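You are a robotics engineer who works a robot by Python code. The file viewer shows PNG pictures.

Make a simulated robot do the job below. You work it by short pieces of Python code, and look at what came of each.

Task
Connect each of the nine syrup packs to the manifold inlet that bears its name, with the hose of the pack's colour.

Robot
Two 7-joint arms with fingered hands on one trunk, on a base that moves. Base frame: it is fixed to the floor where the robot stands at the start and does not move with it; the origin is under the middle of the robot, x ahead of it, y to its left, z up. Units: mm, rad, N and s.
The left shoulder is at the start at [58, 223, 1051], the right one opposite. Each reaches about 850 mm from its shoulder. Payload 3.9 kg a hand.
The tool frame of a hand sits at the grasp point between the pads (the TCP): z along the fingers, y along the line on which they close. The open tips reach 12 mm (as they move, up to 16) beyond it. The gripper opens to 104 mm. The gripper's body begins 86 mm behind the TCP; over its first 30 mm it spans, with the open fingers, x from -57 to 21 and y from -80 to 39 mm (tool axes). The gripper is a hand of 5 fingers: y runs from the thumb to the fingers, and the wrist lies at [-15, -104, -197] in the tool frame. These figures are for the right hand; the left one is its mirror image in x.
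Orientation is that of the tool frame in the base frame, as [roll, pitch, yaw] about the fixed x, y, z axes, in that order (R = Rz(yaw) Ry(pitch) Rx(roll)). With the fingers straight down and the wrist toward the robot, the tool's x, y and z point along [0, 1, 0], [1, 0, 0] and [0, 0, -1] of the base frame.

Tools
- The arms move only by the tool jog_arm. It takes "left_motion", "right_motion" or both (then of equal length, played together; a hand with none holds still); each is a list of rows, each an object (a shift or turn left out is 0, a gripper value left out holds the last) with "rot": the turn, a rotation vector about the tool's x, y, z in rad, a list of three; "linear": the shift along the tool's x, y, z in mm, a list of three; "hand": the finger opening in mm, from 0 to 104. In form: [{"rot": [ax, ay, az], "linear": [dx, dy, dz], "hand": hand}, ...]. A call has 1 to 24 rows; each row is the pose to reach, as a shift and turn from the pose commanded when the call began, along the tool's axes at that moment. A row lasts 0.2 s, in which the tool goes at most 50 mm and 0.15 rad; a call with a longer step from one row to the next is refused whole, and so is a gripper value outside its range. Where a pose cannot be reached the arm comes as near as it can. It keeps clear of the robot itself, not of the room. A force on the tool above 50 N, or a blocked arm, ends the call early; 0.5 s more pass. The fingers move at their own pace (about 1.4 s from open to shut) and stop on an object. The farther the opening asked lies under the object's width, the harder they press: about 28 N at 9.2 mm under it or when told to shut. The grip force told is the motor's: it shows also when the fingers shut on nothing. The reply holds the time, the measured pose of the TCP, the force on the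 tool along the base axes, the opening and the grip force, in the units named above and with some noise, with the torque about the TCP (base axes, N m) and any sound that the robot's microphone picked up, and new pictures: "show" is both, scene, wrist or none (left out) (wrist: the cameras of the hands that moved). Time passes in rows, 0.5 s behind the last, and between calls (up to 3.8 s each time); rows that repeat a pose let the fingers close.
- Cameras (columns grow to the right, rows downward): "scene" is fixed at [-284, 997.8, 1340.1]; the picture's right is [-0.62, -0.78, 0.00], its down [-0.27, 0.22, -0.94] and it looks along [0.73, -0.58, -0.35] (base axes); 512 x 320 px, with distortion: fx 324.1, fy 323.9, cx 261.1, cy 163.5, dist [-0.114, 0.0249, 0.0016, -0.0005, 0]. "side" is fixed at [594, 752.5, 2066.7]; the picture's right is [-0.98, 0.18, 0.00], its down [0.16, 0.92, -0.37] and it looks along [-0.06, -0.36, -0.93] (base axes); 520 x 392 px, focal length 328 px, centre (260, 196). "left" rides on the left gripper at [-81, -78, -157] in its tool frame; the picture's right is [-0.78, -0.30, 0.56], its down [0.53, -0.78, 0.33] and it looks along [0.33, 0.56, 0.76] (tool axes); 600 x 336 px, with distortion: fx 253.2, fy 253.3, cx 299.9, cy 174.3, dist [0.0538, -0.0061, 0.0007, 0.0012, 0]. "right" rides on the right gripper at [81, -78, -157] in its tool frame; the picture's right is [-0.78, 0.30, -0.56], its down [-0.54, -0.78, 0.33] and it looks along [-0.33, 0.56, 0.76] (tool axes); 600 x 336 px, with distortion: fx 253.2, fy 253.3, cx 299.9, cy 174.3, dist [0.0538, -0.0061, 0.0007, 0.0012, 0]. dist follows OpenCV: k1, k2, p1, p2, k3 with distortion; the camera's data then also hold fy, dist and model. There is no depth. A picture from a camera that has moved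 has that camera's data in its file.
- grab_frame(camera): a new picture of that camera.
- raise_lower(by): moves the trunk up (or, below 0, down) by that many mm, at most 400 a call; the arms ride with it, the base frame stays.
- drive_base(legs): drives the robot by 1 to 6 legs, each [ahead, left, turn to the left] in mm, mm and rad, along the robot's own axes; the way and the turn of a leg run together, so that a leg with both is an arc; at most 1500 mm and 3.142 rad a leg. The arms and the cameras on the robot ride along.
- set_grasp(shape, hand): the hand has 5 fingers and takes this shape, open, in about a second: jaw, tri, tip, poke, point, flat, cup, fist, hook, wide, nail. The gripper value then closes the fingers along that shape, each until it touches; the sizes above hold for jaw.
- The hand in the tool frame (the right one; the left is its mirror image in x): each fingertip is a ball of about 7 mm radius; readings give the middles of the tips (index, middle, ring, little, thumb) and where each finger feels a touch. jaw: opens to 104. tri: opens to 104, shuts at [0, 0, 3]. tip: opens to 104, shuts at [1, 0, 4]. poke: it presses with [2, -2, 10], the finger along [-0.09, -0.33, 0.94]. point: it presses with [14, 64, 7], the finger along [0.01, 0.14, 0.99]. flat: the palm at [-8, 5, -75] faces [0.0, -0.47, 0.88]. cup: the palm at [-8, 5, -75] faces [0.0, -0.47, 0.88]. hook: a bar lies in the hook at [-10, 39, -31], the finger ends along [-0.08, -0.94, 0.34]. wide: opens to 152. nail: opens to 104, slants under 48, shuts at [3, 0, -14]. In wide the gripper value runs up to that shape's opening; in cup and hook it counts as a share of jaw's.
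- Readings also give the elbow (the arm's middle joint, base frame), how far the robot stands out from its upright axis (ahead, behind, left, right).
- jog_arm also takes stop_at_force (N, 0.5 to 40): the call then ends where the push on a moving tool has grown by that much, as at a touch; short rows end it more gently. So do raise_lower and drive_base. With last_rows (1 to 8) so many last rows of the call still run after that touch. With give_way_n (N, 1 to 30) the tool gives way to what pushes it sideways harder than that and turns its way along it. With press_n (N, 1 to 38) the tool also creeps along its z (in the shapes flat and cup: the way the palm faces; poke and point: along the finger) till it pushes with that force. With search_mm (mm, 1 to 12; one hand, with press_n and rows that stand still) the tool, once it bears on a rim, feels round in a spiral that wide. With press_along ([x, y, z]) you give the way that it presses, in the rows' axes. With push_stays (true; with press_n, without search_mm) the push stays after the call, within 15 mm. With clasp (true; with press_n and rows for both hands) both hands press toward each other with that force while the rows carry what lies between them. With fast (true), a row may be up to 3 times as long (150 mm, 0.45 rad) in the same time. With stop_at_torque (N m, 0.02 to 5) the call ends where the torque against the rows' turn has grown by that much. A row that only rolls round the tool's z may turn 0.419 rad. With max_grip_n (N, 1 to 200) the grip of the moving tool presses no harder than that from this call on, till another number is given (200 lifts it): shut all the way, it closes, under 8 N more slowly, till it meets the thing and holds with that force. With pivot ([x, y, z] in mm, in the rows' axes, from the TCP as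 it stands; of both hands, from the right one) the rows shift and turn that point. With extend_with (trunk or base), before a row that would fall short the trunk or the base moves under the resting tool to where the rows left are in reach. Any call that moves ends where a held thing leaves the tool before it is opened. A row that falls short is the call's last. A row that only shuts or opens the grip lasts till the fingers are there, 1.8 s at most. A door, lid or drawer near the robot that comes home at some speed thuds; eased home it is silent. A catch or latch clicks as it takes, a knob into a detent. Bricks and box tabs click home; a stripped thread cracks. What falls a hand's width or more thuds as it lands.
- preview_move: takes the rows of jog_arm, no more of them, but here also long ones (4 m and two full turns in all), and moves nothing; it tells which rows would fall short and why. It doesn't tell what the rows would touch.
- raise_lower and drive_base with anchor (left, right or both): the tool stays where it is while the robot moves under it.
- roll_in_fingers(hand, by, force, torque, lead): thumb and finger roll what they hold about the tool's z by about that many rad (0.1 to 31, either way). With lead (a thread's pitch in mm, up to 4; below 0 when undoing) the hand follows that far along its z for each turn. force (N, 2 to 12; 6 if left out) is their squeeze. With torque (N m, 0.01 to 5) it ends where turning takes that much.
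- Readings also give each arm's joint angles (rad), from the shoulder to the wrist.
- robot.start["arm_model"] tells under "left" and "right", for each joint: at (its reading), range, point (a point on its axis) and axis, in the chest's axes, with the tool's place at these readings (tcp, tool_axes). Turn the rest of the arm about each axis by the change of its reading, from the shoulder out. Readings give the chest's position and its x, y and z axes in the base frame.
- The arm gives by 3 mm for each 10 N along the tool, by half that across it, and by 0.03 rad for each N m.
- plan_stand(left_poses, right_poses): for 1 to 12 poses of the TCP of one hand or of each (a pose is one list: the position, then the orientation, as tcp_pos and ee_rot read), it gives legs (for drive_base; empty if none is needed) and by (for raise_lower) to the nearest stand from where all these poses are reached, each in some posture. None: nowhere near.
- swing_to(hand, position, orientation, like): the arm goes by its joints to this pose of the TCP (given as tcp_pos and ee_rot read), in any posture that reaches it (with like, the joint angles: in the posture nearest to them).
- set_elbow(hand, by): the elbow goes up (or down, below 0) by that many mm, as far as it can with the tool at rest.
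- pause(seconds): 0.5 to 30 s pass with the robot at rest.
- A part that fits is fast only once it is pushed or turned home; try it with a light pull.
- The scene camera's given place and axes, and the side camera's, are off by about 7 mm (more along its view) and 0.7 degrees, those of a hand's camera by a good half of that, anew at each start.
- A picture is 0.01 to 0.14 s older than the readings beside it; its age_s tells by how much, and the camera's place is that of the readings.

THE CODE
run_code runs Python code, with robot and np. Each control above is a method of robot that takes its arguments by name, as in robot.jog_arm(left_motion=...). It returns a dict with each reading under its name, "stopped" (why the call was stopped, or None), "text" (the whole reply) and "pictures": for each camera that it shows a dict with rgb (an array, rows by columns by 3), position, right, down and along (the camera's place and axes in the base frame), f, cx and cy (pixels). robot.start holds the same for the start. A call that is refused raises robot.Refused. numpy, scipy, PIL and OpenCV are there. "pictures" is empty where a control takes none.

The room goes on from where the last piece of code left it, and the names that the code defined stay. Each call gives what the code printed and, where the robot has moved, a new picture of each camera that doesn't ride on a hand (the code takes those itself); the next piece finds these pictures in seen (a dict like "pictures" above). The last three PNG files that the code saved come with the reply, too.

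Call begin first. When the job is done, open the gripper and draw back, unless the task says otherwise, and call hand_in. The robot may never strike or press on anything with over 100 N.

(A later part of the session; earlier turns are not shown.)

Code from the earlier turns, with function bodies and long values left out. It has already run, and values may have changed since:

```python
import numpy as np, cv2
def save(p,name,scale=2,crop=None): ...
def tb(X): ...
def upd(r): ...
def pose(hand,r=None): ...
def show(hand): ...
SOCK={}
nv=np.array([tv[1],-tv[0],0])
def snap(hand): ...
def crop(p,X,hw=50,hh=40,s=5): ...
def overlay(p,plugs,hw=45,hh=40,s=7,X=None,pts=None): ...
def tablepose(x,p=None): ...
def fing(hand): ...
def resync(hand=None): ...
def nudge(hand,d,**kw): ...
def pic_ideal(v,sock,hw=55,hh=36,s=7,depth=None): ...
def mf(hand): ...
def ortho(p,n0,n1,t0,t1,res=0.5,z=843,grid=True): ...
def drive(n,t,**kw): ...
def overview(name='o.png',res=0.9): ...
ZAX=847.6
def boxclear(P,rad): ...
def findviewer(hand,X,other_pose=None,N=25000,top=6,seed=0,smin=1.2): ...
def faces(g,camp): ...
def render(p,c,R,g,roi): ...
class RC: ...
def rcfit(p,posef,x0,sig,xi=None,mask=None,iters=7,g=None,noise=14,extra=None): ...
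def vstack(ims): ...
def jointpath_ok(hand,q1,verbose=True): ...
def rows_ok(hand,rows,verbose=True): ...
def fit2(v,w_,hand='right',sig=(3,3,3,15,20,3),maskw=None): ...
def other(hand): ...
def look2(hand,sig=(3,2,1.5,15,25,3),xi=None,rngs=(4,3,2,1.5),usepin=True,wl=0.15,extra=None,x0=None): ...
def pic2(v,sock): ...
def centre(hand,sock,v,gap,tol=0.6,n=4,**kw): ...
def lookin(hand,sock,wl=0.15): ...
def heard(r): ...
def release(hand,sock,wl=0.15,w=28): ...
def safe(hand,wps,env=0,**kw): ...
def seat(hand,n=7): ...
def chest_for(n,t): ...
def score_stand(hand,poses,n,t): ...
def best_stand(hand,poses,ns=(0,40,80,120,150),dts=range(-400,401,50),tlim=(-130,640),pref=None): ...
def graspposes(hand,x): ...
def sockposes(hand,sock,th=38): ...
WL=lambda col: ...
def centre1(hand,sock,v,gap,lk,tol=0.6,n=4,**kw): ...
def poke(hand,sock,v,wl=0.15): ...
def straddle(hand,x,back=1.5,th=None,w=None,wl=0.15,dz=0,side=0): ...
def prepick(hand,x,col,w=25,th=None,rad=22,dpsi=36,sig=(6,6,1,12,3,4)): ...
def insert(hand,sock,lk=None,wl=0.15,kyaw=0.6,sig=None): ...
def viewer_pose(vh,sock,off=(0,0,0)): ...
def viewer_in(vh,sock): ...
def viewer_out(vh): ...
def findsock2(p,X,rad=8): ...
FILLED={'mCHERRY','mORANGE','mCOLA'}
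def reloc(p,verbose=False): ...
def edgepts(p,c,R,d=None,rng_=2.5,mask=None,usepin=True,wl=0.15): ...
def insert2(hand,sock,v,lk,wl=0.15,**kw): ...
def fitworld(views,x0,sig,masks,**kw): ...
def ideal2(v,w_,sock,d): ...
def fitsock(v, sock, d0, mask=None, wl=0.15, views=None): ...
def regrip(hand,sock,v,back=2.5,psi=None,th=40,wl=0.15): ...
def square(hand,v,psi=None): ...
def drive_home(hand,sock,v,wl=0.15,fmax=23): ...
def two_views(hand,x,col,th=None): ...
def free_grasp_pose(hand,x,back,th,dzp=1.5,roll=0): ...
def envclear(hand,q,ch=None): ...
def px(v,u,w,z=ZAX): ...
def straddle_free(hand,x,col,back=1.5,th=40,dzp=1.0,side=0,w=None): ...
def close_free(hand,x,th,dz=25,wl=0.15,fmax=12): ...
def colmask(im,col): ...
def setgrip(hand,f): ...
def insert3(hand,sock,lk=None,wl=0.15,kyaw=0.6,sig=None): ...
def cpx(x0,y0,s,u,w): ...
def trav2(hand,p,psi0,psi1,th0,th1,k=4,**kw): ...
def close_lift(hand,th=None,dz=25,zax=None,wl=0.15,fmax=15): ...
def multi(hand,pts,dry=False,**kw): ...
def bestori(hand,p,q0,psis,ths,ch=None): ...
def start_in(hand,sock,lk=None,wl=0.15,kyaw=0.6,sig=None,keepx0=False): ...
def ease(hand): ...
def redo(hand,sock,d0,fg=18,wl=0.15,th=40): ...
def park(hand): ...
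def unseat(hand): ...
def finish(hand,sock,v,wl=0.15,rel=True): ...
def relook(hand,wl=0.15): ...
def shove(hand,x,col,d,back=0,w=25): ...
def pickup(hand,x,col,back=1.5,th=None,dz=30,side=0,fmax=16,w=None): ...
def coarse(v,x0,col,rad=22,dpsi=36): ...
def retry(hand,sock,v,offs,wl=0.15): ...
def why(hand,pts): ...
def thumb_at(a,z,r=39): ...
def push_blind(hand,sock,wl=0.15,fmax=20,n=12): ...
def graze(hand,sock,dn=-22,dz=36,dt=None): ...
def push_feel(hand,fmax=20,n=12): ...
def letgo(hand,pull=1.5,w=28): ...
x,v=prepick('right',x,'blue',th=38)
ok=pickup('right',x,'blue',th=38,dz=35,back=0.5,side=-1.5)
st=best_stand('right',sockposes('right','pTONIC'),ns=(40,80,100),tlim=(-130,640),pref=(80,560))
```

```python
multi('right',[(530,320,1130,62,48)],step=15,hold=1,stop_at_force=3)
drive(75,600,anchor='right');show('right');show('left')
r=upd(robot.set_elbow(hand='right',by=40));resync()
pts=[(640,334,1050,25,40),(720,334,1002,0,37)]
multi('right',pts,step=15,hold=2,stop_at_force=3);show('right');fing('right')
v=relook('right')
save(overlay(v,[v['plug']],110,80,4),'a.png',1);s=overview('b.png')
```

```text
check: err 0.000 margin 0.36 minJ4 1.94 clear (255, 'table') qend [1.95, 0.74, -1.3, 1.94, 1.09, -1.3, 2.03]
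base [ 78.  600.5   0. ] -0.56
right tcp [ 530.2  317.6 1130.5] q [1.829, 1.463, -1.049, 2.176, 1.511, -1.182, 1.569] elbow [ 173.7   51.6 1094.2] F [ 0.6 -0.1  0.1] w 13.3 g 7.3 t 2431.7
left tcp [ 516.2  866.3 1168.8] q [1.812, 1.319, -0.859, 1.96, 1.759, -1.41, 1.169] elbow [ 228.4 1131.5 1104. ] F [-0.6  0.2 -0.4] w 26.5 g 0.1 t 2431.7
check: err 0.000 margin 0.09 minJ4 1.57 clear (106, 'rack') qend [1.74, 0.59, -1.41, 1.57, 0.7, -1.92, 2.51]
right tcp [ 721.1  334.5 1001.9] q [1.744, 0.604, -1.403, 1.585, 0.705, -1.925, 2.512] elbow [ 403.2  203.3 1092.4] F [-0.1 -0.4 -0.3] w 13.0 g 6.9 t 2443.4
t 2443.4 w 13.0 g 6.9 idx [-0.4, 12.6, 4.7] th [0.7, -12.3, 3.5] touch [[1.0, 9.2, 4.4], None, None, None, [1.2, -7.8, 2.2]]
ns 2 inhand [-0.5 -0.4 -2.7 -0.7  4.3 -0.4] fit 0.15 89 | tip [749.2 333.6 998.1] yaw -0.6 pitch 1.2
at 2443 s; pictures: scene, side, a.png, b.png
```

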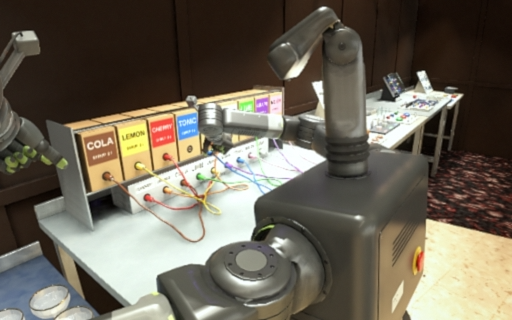

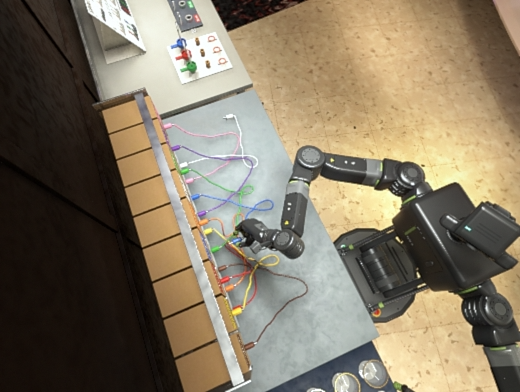

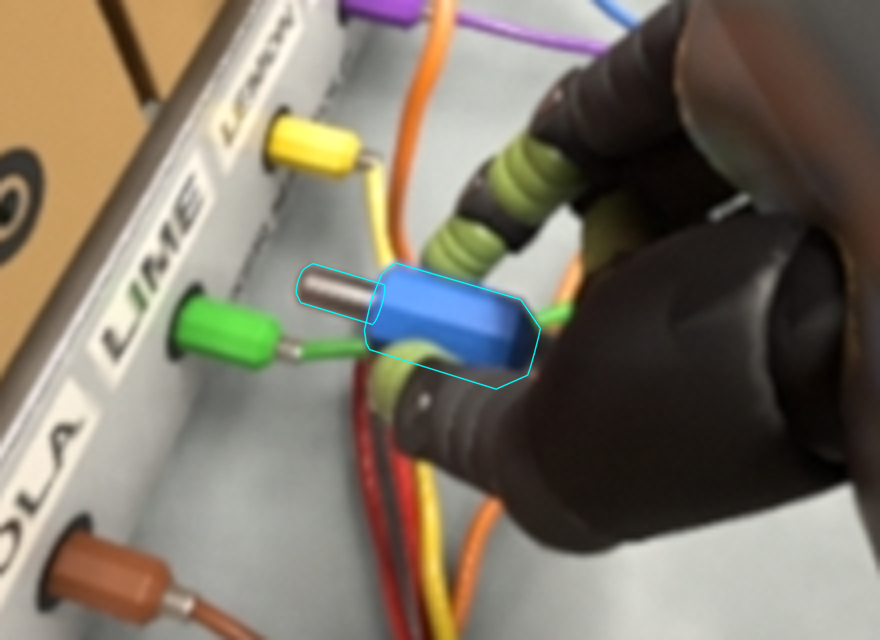

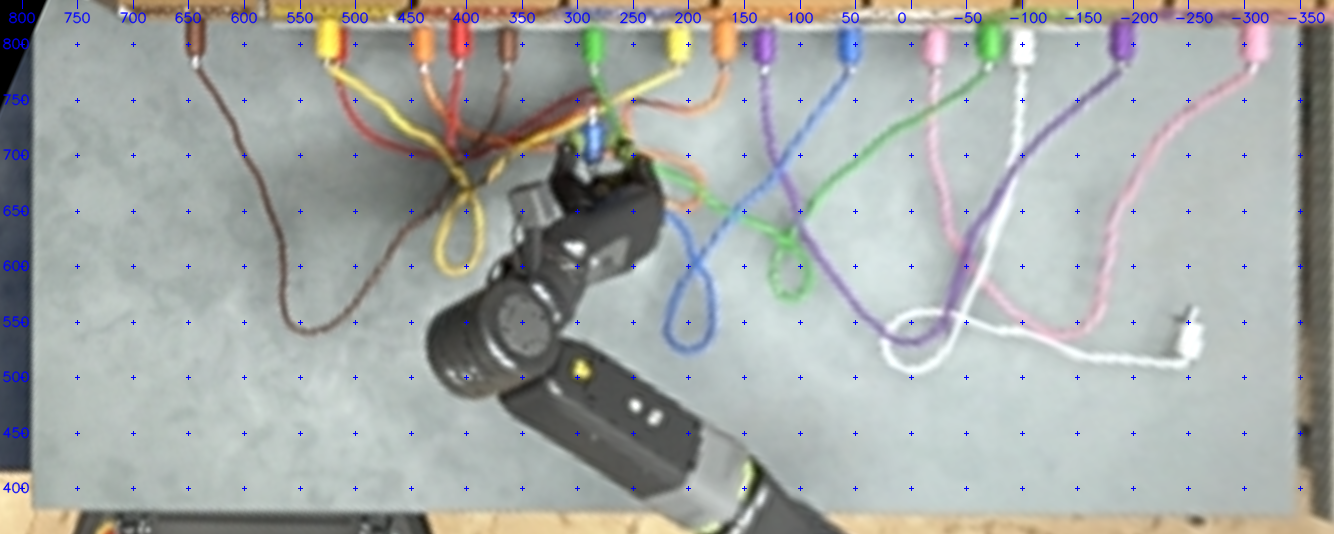

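```python
r=upd(robot.set_elbow(hand='right',by=50));resync();show('right')
v,ok=start_in('right','pTONIC');print(ok)
```

```text
right tcp [ 719.9  334.5 1002.4] q [1.953, 0.607, -1.696, 1.587, 0.909, -1.799, 2.641] elbow [ 397.   202.2 1144.1] F [ 0.1 -0.   0.2] w 13.7 g 7.1 t 2444.4
check: err 0.000 margin 0.24 minJ4 1.11 clear (27, 'rack') qend [1.91, 0.4, -1.71, 1.11, 0.9, -1.61, 2.43]
ns 2 inhand [-0.9 -0.3 -2.7  1.3  6.3 -0.2] fit 0.18 90 | tip [804.6 335.8 995.9] yaw 1.7 pitch 2.0
  err [12.5 -2.2 -1.6]
ns 2 inhand [-0.9 -0.2 -2.8  0.5  5.4 -0.2] fit 0.15 84 | tip [812.  333.3 993.9] yaw 0.9 pitch 1.4
  err [5.1 0.4 0.4]
right tcp [790.9 332.9 999.8] q [1.883, 0.449, -1.676, 1.19, 0.873, -1.637, 2.461] elbow [ 420.3  250.1 1138.3] F [-1.6 -0.4 -0.2] w 13.7 g 7.1 t 2449.3
ns 1 inhand [-1.2 -0.2 -2.9 -3.5  5.6 -0.2] fit 0.2 49 | tip [820.1 331.4 994.5] yaw -3.1 pitch 1.5
tip err [-3.1  2.3 -0.2] centre err [26.1  0.7  0.6]
True
at 2449 s; pictures: scene, side, a.png
```

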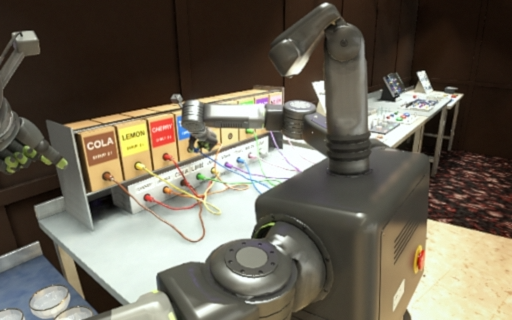

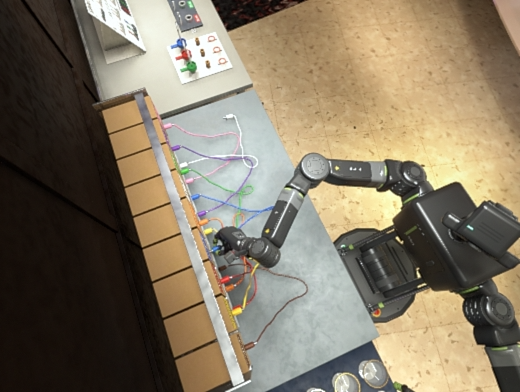

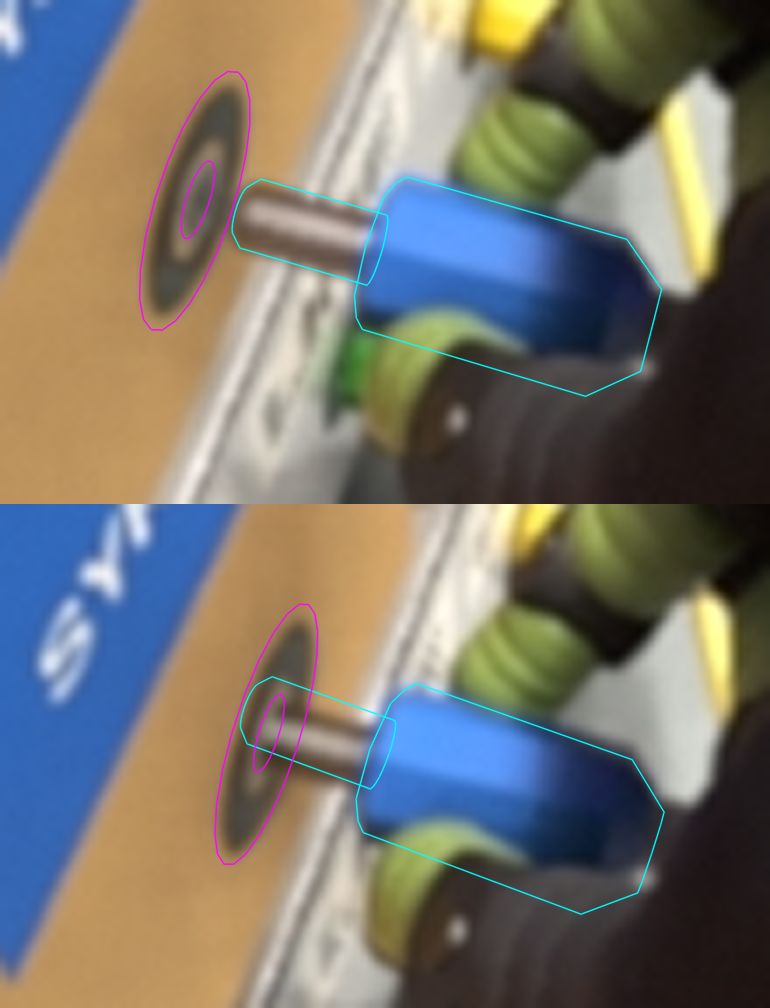

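```python
nudge('right',[0.5,0.3,0],step=1,hold=3);print(mf('right'))
sn=push_feel('right');print(sn)
v=lookin('right','pTONIC');save(pic_ideal(v,'pTONIC'),'a.png',1)
```

```text
[-1.4 -0.3  0.2]
  tcp [793.8 333.7 997.2] F [-3.9  0.1  0.1] tips [1.0, 12.3, 4.0] [-0.2, -12.7, 2.4]
  tcp [796.  333.2 998.6] F [-2.9 -0.2 -0.6] tips [1.0, 12.3, 4.0] [1.3, -13.0, 2.5]
  tcp [797.4 333.3 998.4] F [-5.9 -0.3 -0.7] tips [1.0, 12.3, 4.0] [1.3, -13.2, 2.8]
  tcp [798.9 333.9 999.3] F [-7.6  0.4 -0.1] tips [1.0, 12.3, 4.0] [1.7, -13.4, 1.5]
  tcp [ 801.6  332.8 1000.3] F [-11.3   0.6  -0.2] tips [1.0, 12.3, 4.0] [0.2, -12.9, 1.8]
  >> heard: snap
  tcp [803.9 334.  997.7] F [-10.9   1.   -0.6] tips [1.0, 12.3, 4.0] [0.2, -12.9, 1.8]
True
  in: inhand [-2.3  0.2 -2.8 -3.3  4.2  0. ] fit 0.19 48 centre err [14.4 -0.6 -0.2] yaw -2.9 pitch -0.3 F [-10.9   1.   -0.6] g 15.8
at 2458 s; pictures: scene, side, a.png
```

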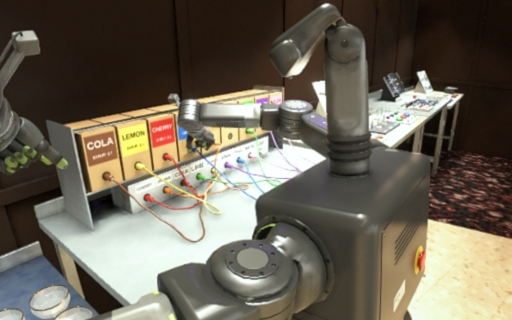

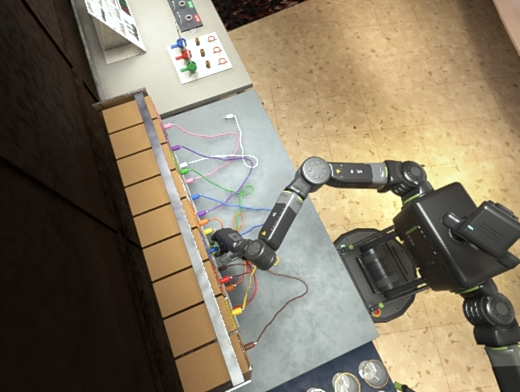

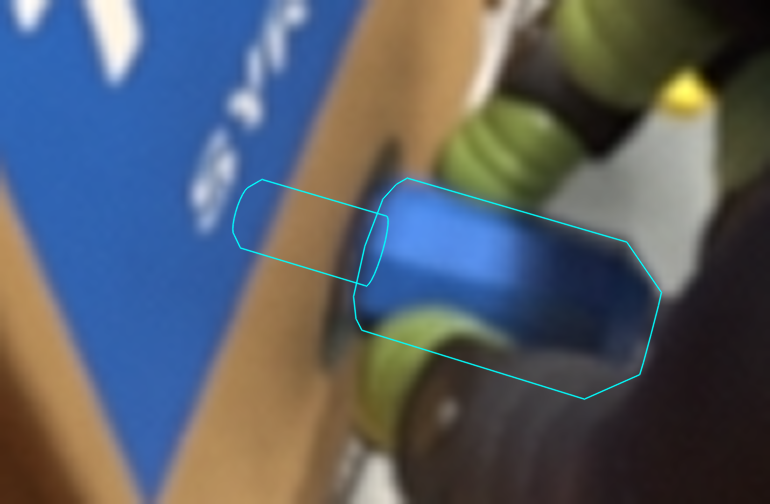

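```python
nudge('right',[1.8,0,0],step=1,hold=3);print(mf('right'),tb(pose('right')[0]))
FILLED.add('pTONIC');print(letgo('right',pull=1.2))
nudge('right',[-12,0,28],step=8);nudge('right',[-25,0,15],step=15)
vs2={k:graze('right',k) for k in ('pTONIC','pCHERRY','pORANGE')}
save(np.hstack([crop(vs2[k],SOCK[k]-13*nv,32,30,7)[0] for k in vs2]),'a.png',1)
```

```text
!! off target 4.5 0.009
[-10.7   0.9  -0.4] [804.  333.5 997.7]
pull [ 2.2  0.3 -0.2] [802.  334.  996.8]
t 2465.7 w 26.4 g 0.0 idx [-0.2, 21.1, 3.2] th [0.2, -21.6, 3.3] touch None
True
at 2492 s; pictures: scene, side, a.png
```

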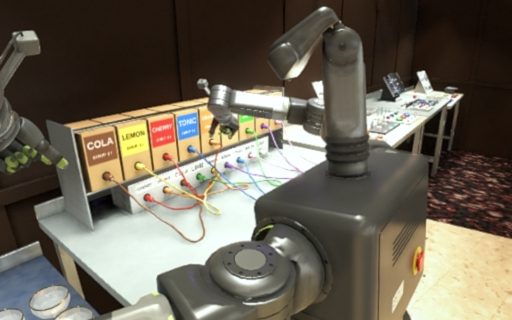

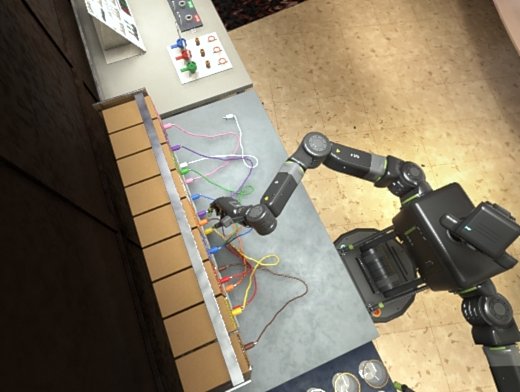

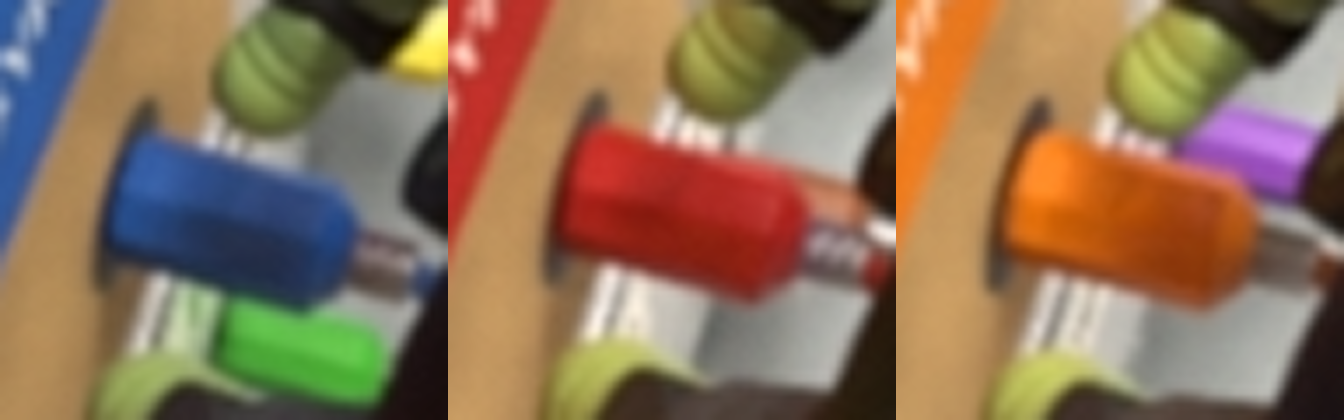

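```python
multi('right',[(690,230,1075,5,38),(620,240,1110,35,40)],step=20,stop_at_force=4)
park('right');show('right')
drive(40,100)
s=overview('b.png')
save(ortho(s,440,760,-340,200,0.4),'a.png',1)
vl=snap('left');vr=snap('right');save(vstack([vl['rgb'],vr['rgb']]),'c.png',2)
```

```text
check: err 0.000 margin 0.27 minJ4 1.46 clear (113, 'rack') qend [2.09, 1.25, -1.44, 1.96, 1.14, -1.43, 1.86]
right tcp [ 507.4  331.  1172.6] q [2.07, 1.342, -1.138, 1.967, 1.817, -1.354, 1.157] elbow [ 207.7   61.3 1116.2] F [-0.4 -0.4  0.5] w 26.4 g 0.0 t 2502.0
base [ 38.6 105.7   0. ] -0.84
at 2505 s; pictures: scene, side, b.png, a.png, c.png
```

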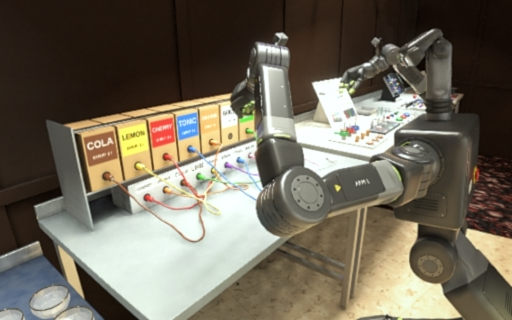

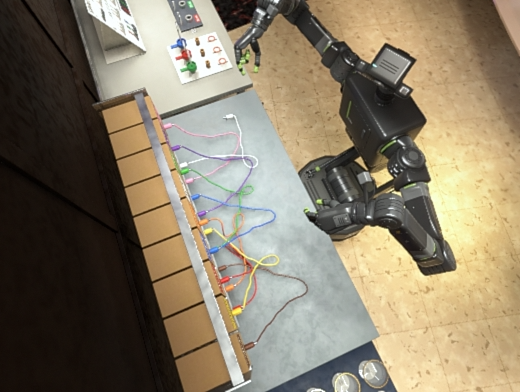

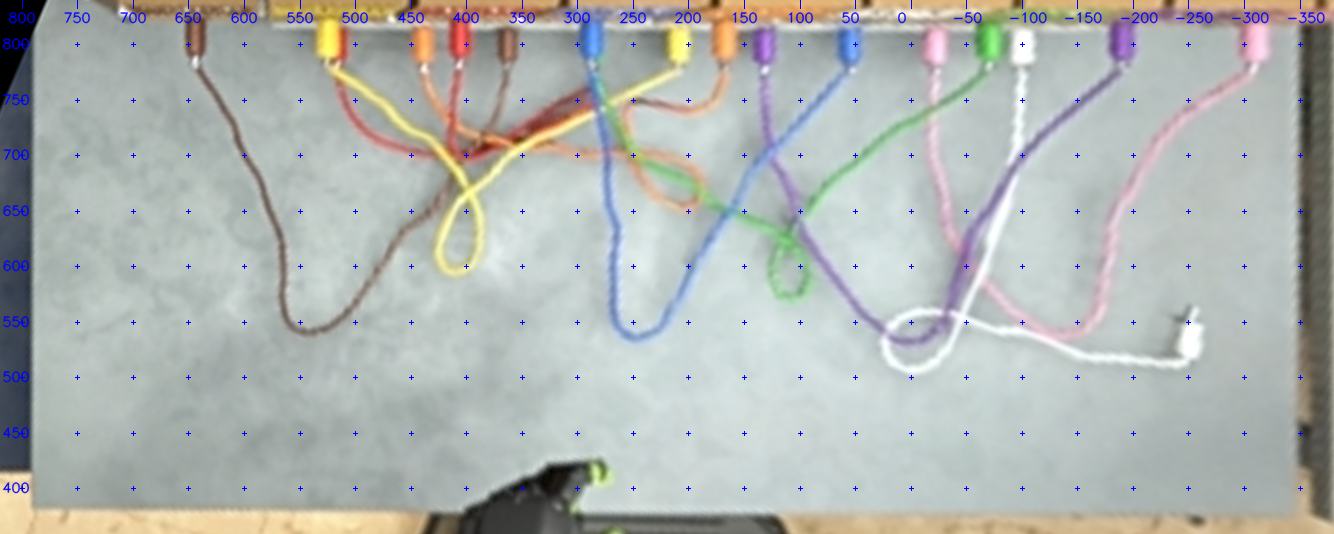

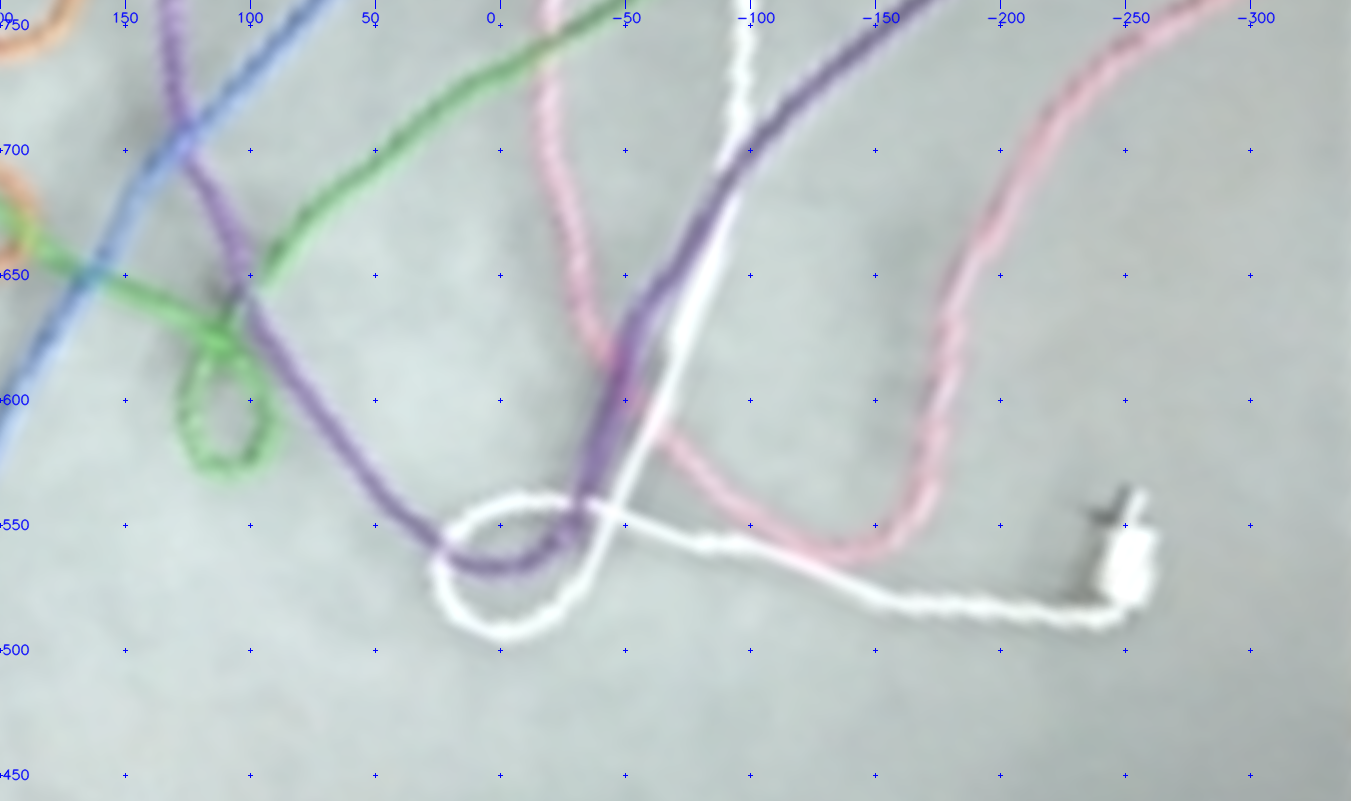

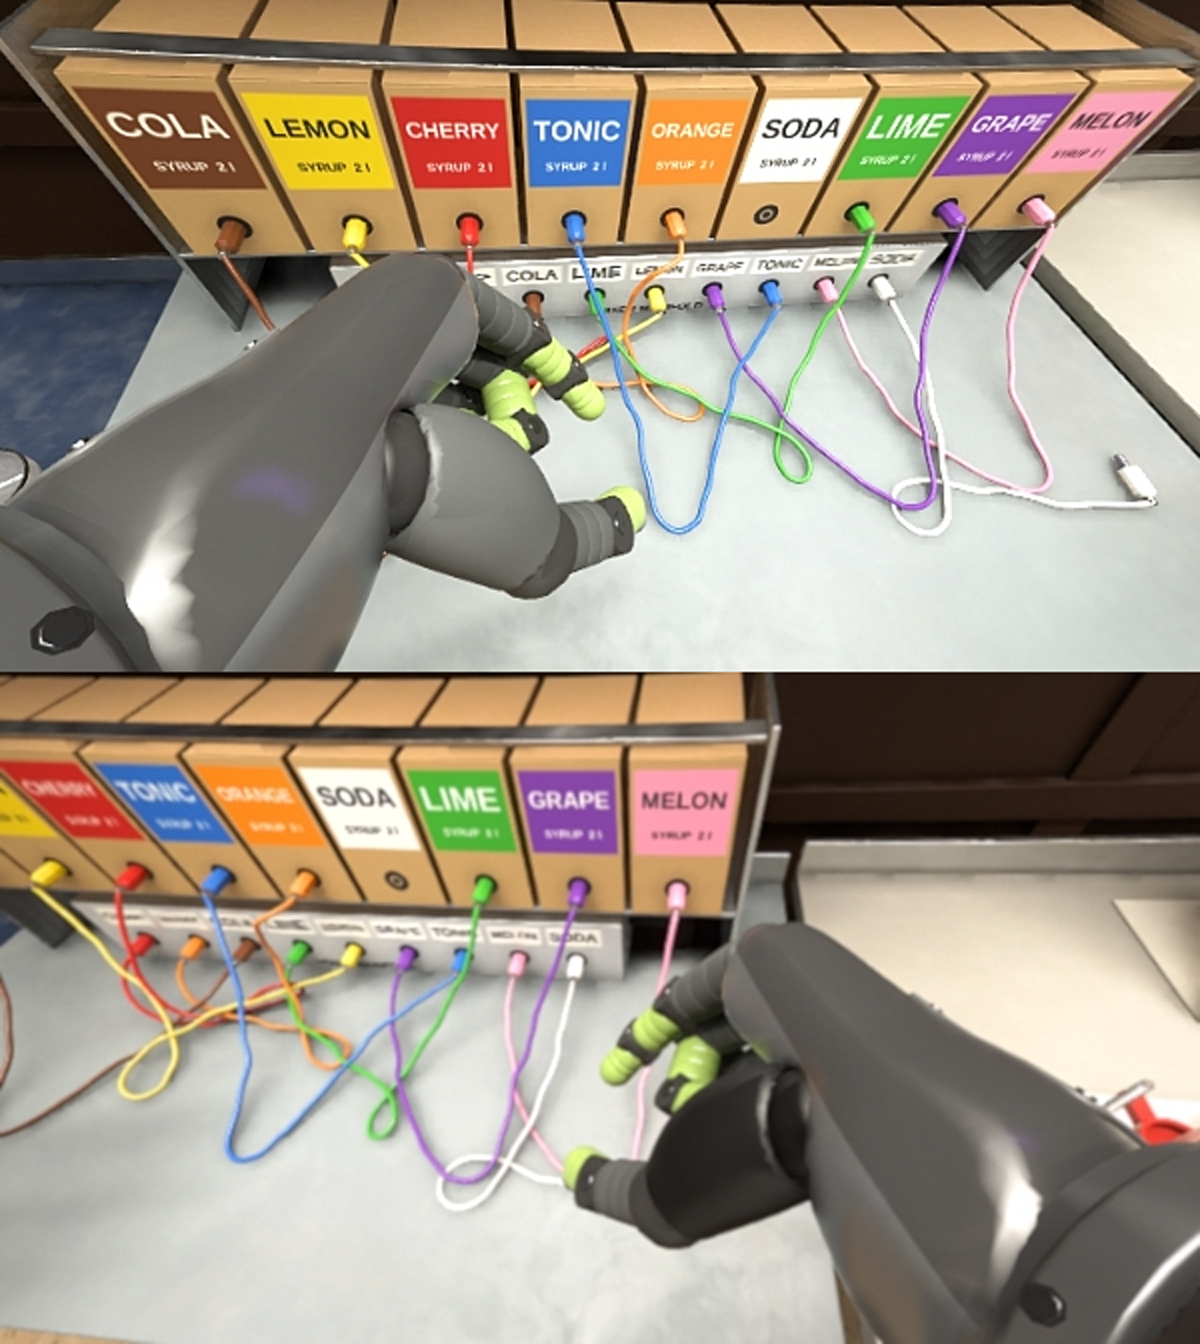

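```python
x=np.array([537,-238,ZAX,-7,0,0.])
r=upd(robot.set_elbow(hand='right',by=20));resync()
for h,tl in (('right',(-130,400)),('left',(-620,0))):
    try: print(h,best_stand(h,graspposes(h,x),ns=(-200,-160,-120,-80,-40,0,40),dts=range(-450,451,50),tlim=tl))
    except Exception as e: print(h,e)
```

```text
[(np.float64(0.43), -80, 212), (np.float64(0.49), -120, 212), (np.float64(0.48), -160, 162), (np.float64(0.57), -160, 212), (np.float64(0.48), -200, 112)]
right (-80, np.float64(212.38821209680617))
[(np.float64(0.42), -200, -388), (np.float64(0.45), -200, -438), (np.float64(0.39), -200, -338), (np.float64(0.5), -200, -488), (np.float64(0.46), -160, -538)]
left (-200, np.float64(-387.61178790319383))
at 2506 s; pictures: scene, side
```

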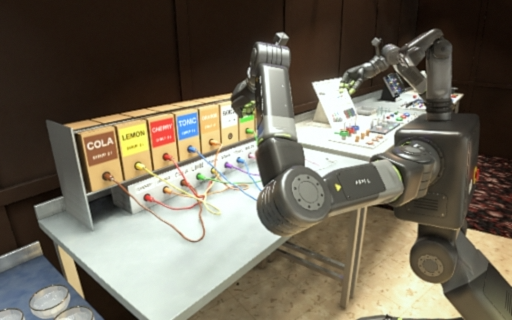

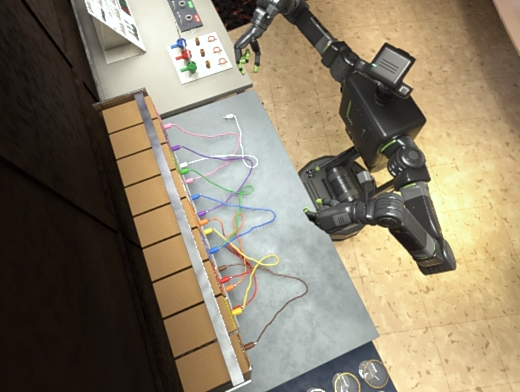

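```python
drive(-100,210);show('right')
multi('right',[(470,-200,1080,45,40),(510,-225,960,10,39)],step=25,stop_at_force=4);show('right')
x,v=prepick('right',x,'white',th=38);print(x)
save(overlay(v,[tablepose(x)],110,80,5),'a.png',1)
```

```text
base [-97.5 206.8   0. ] -1.07
right tcp [ 326.   -63.7 1173.1] q [2.07, 1.342, -1.138, 1.965, 1.819, -1.353, 1.157] elbow [  25.2 -334.5 1119.8] F [-0.9 -0.1  1. ] w 26.4 g 0.0 t 2508.1
check: err 0.000 margin 0.56 minJ4 1.76 clear (180, 'table') qend [1.71, 1.12, -1.5, 1.76, 0.71, -1.43, 2.29]
right tcp [ 511.2 -224.3  957.8] q [1.719, 1.119, -1.508, 1.756, 0.717, -1.426, 2.292] elbow [  99.8 -305.  1078.9] F [ 0.2 -0.4  0.1] w 26.4 g 0.0 t 2522.6
right tcp [ 514.7 -221.   903.2] q [1.613, 0.953, -1.532, 1.651, 0.628, -1.642, 2.588] elbow [ 147.2 -274.6 1062.1] F [ 0.2 -0.4  0. ] w 23.7 g 0.0 t 2523.9
coarse [   0.9  543.5 -243.5   -7. ]
plug [ 542.2 -242.3  847.1   -5.9   -0.4   -1. ] [ 0.1 86. ] sd [0.4 0.5 0.9 1.2 2.3 3.7]
[ 542.2 -242.3  847.1   -5.9   -0.4   -1. ]
at 2524 s; pictures: scene, side, a.png
```

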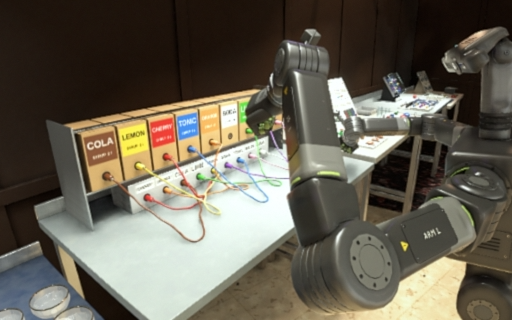

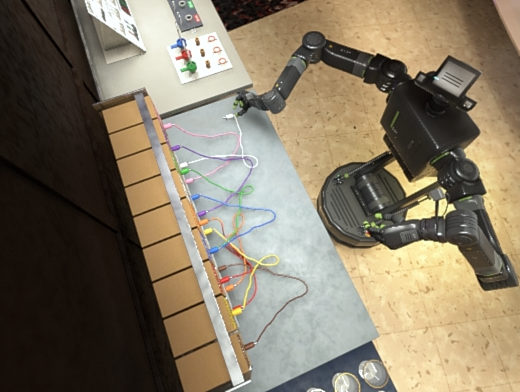

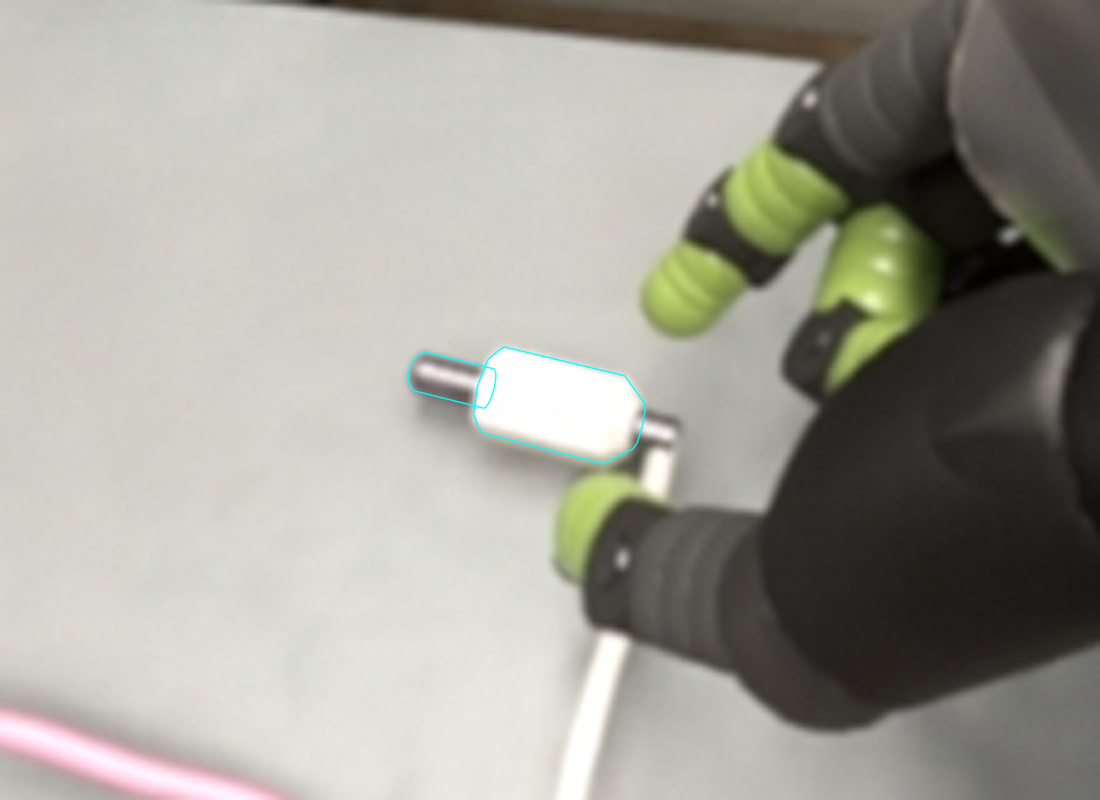

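```python
ok=pickup('right',x,'white',th=38,dz=35,back=1.8);print(ok);show('right')
```

```text
plug [ 543.3 -240.7  847.1   -6.    -0.6   -1.1] [ 0.1 87. ] sd [0.2 0.2 0.3 0.8 1.6 2. ]
corr [  1.1   1.7 -14. ]
right tcp [ 539.1 -240.3  852. ] q [1.534, 0.915, -1.564, 1.494, 0.585, -1.475, 2.581] elbow [ 153.9 -267.6 1041.8] F [0.1 0.8 1.6] w 27.3 g 0.0 t 2528.2
t 2528.2 w 27.3 g 0.0 idx [0.2, 19.6, 3.7] th [1.3, -20.4, 3.5] touch [None, None, None, None, [-5.4, -21.8, 12.2]]
seat z 852.0 F [ 0.  -0.2  0.8] [None, None, None, None, [-5.4, -21.8, 12.2]]
t 2530.1 w 13.0 g 7.1 idx [1.0, 11.9, 3.7] th [1.5, -13.9, 2.7] touch [[0.4, 8.5, 4.6], None, None, None, [-0.5, -9.3, 3.5]]
tool z 852.6587156198699 tcp z 851.8
ns 0 inhand [ 1.5 -0.8 -2.3  0.6  1.7 -0.1] fit 0.14 93 | tip [ 570.6 -245.4  847.4] yaw -5.3 pitch -0.5
ns 0 inhand [ 1.5 -0.8 -2.3  0.6  1.7 -0.1] fit 0.14 93 | tip [ 570.6 -245.4  847.3] yaw -5.3 pitch -0.5
t 2531.5 w 13.1 g 7.2 idx [1.0, 11.9, 3.7] th [1.5, -13.9, 2.7] touch [[1.1, 9.4, 3.8], None, None, None, [1.3, -9.2, 2.9]]
ns 0 inhand [ 1.6 -0.9 -2.4 -0.3  1.6 -0.2] fit 0.14 92 | tip [ 571.4 -244.7  882.1] yaw -6.2 pitch -0.5
True
right tcp [ 539.2 -239.8  887.5] q [1.581, 0.927, -1.527, 1.518, 0.613, -1.529, 2.525] elbow [ 154.  -268.4 1051.5] F [-0.2  0.2 -0.3] w 13.1 g 7.2 t 2531.5
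at 2531 s; pictures: scene, side, a.png
```

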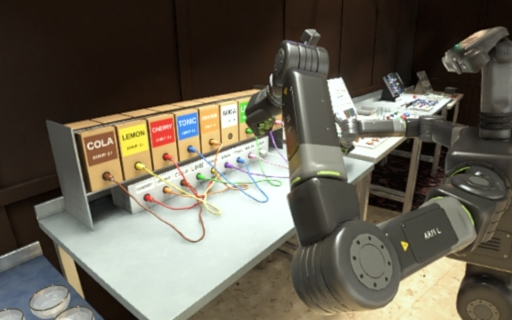

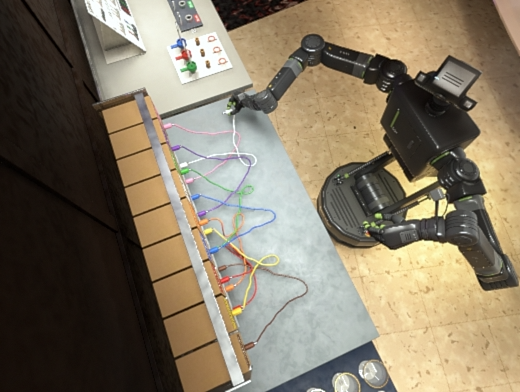

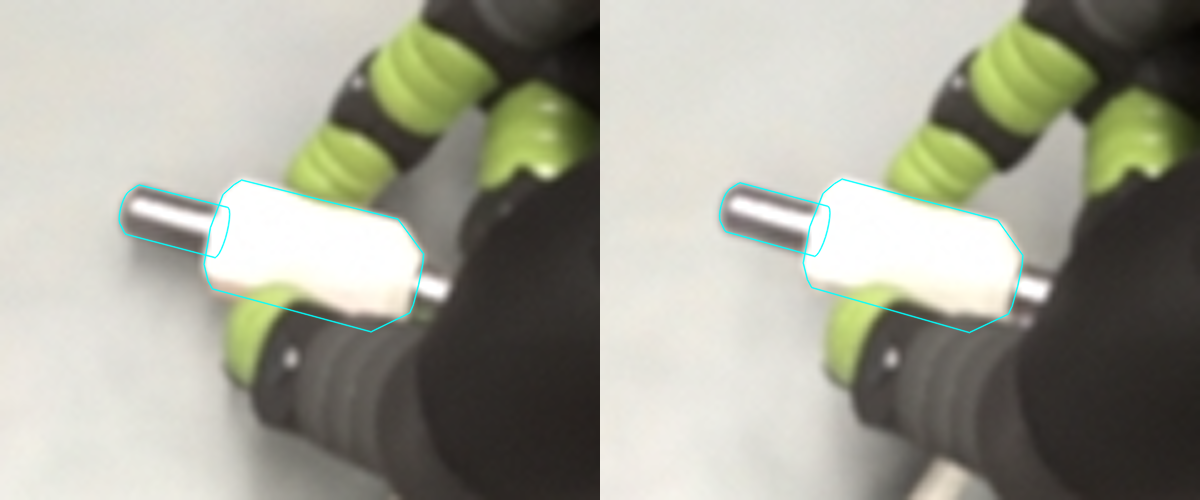

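```python
pts=[(480,-245,980,15,40),(410,-220,1100,35,48),(385,-170,1180,50,55)]
print(multi('right',pts,dry=True))
multi('right',pts,step=15,hold=2,stop_at_force=3);show('right');fing('right')
s=overview('b.png');vl=snap('left');save(vl,'a.png',2)
```

```text
check: err 0.000 margin 0.51 minJ4 1.67 clear (139, 'table') qend [2.0, 1.49, -1.17, 1.95, 1.49, -1.17, 1.54]
True
check: err 0.000 margin 0.51 minJ4 1.67 clear (139, 'table') qend [2.0, 1.49, -1.17, 1.95, 1.49, -1.17, 1.54]
right tcp [ 385.6 -170.4 1178.5] q [1.915, 1.489, -1.084, 1.944, 1.487, -1.178, 1.538] elbow [ -21.3 -341.5 1097.3] F [ 0.2  0.8 -0.4] w 13.2 g 6.7 t 2546.5
t 2546.5 w 13.2 g 6.7 idx [-0.2, 12.6, 4.2] th [0.9, -12.8, 2.1] touch [[1.2, 9.4, 3.6], None, None, None, [0.7, -8.2, 3.3]]
at 2547 s; pictures: scene, side, b.png, a.png
```

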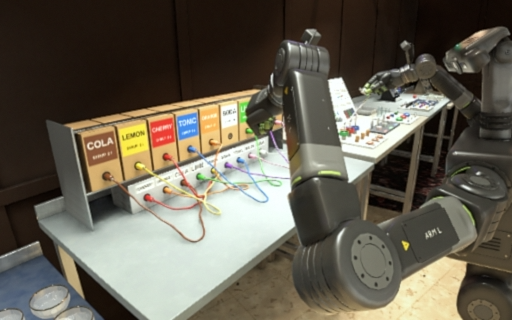

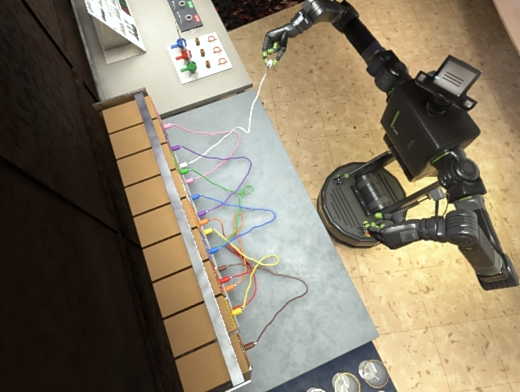

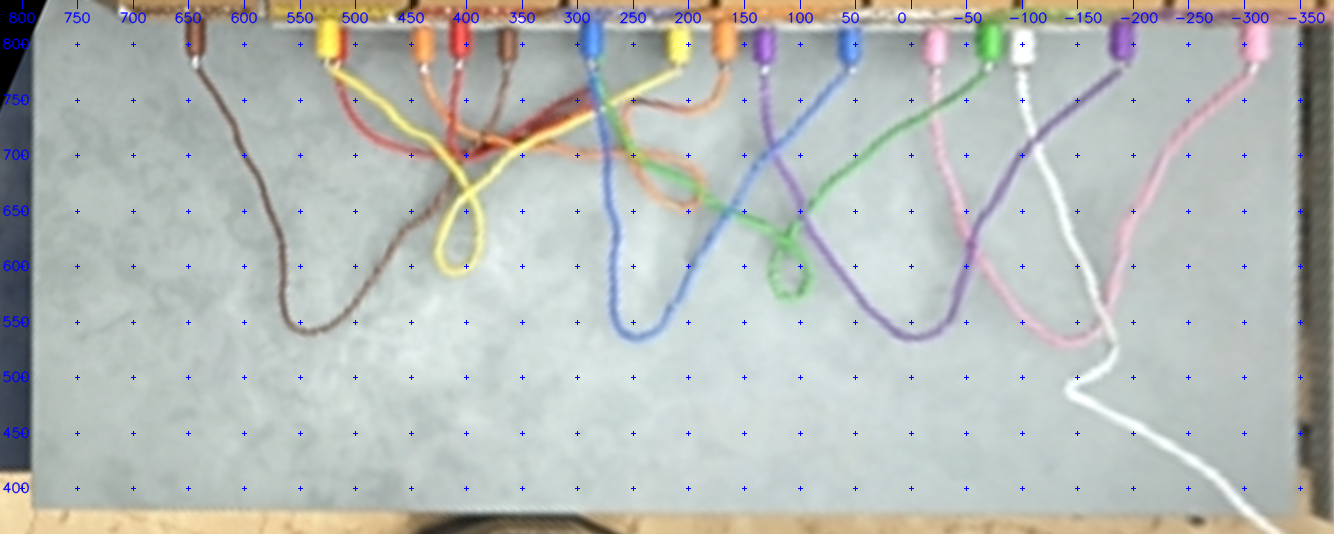

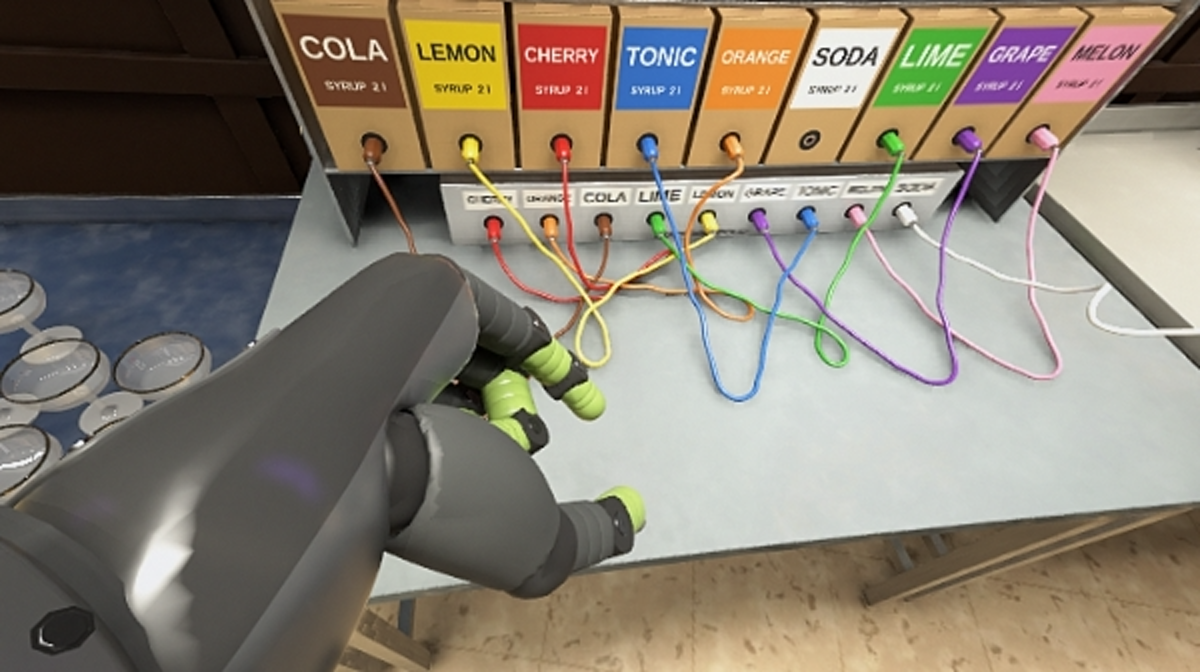

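```python
drive(-70,410,stop_at_force=3);show('right')
multi('right',[(540,95,1120,50,46)],step=15,hold=1,stop_at_force=3)
drive(75,405,anchor='right');show('right')
r=upd(robot.set_elbow(hand='right',by=70));resync()
pts=[(640,124,1050,25,40),(720,124,1002,0,37)]
multi('right',pts,step=15,hold=2,stop_at_force=3);show('right');fing('right')
v=relook('right',wl=1.0)
save(overlay(v,[v['plug']],110,80,4),'a.png',1);s=overview('b.png')
```

```text
base [-73.  410.7   0. ] -0.67
right tcp [ 411.5   32.1 1179.1] q [1.915, 1.491, -1.084, 1.944, 1.487, -1.178, 1.538] elbow [   9.2 -141.8 1097.6] F [ 0.7  0.3 -0.1] w 13.2 g 7.3 t 2551.7
check: err 0.000 margin 0.60 minJ4 1.70 clear (285, 'table') qend [1.84, 1.08, -1.22, 1.7, 1.19, -1.19, 1.6]
base [ 77.7 399.4   0. ] -0.9
right tcp [ 540.7   92.8 1122.9] q [1.824, 1.417, -1.042, 2.187, 1.335, -1.335, 1.756] elbow [ 182.  -144.5 1097.8] F [ 0.4 -0.3 -0.3] w 13.5 g 7.6 t 2563.1
check: err 0.000 margin 0.10 minJ4 1.55 clear (106, 'rack') qend [1.73, 0.6, -1.38, 1.55, 0.68, -1.9, 2.47]
right tcp [ 721.8  124.9 1001. ] q [1.728, 0.614, -1.377, 1.564, 0.681, -1.897, 2.471] elbow [ 394.4    0.5 1084.6] F [ 0.4  1.1 -0.6] w 13.5 g 6.9 t 2575.2
t 2575.2 w 13.5 g 6.9 idx [-0.2, 12.6, 4.2] th [0.9, -12.8, 2.1] touch [[0.8, 8.8, 4.5], None, None, None, [1.2, -8.6, 3.0]]
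ns 1 inhand [ 1.3 -0.8 -2.2 -2.1  9.5 -0.1] fit 0.17 89 | tip [753.7 123.2 999.7] yaw -1.8 pitch 6.6
at 2575 s; pictures: scene, side, a.png, b.png
```

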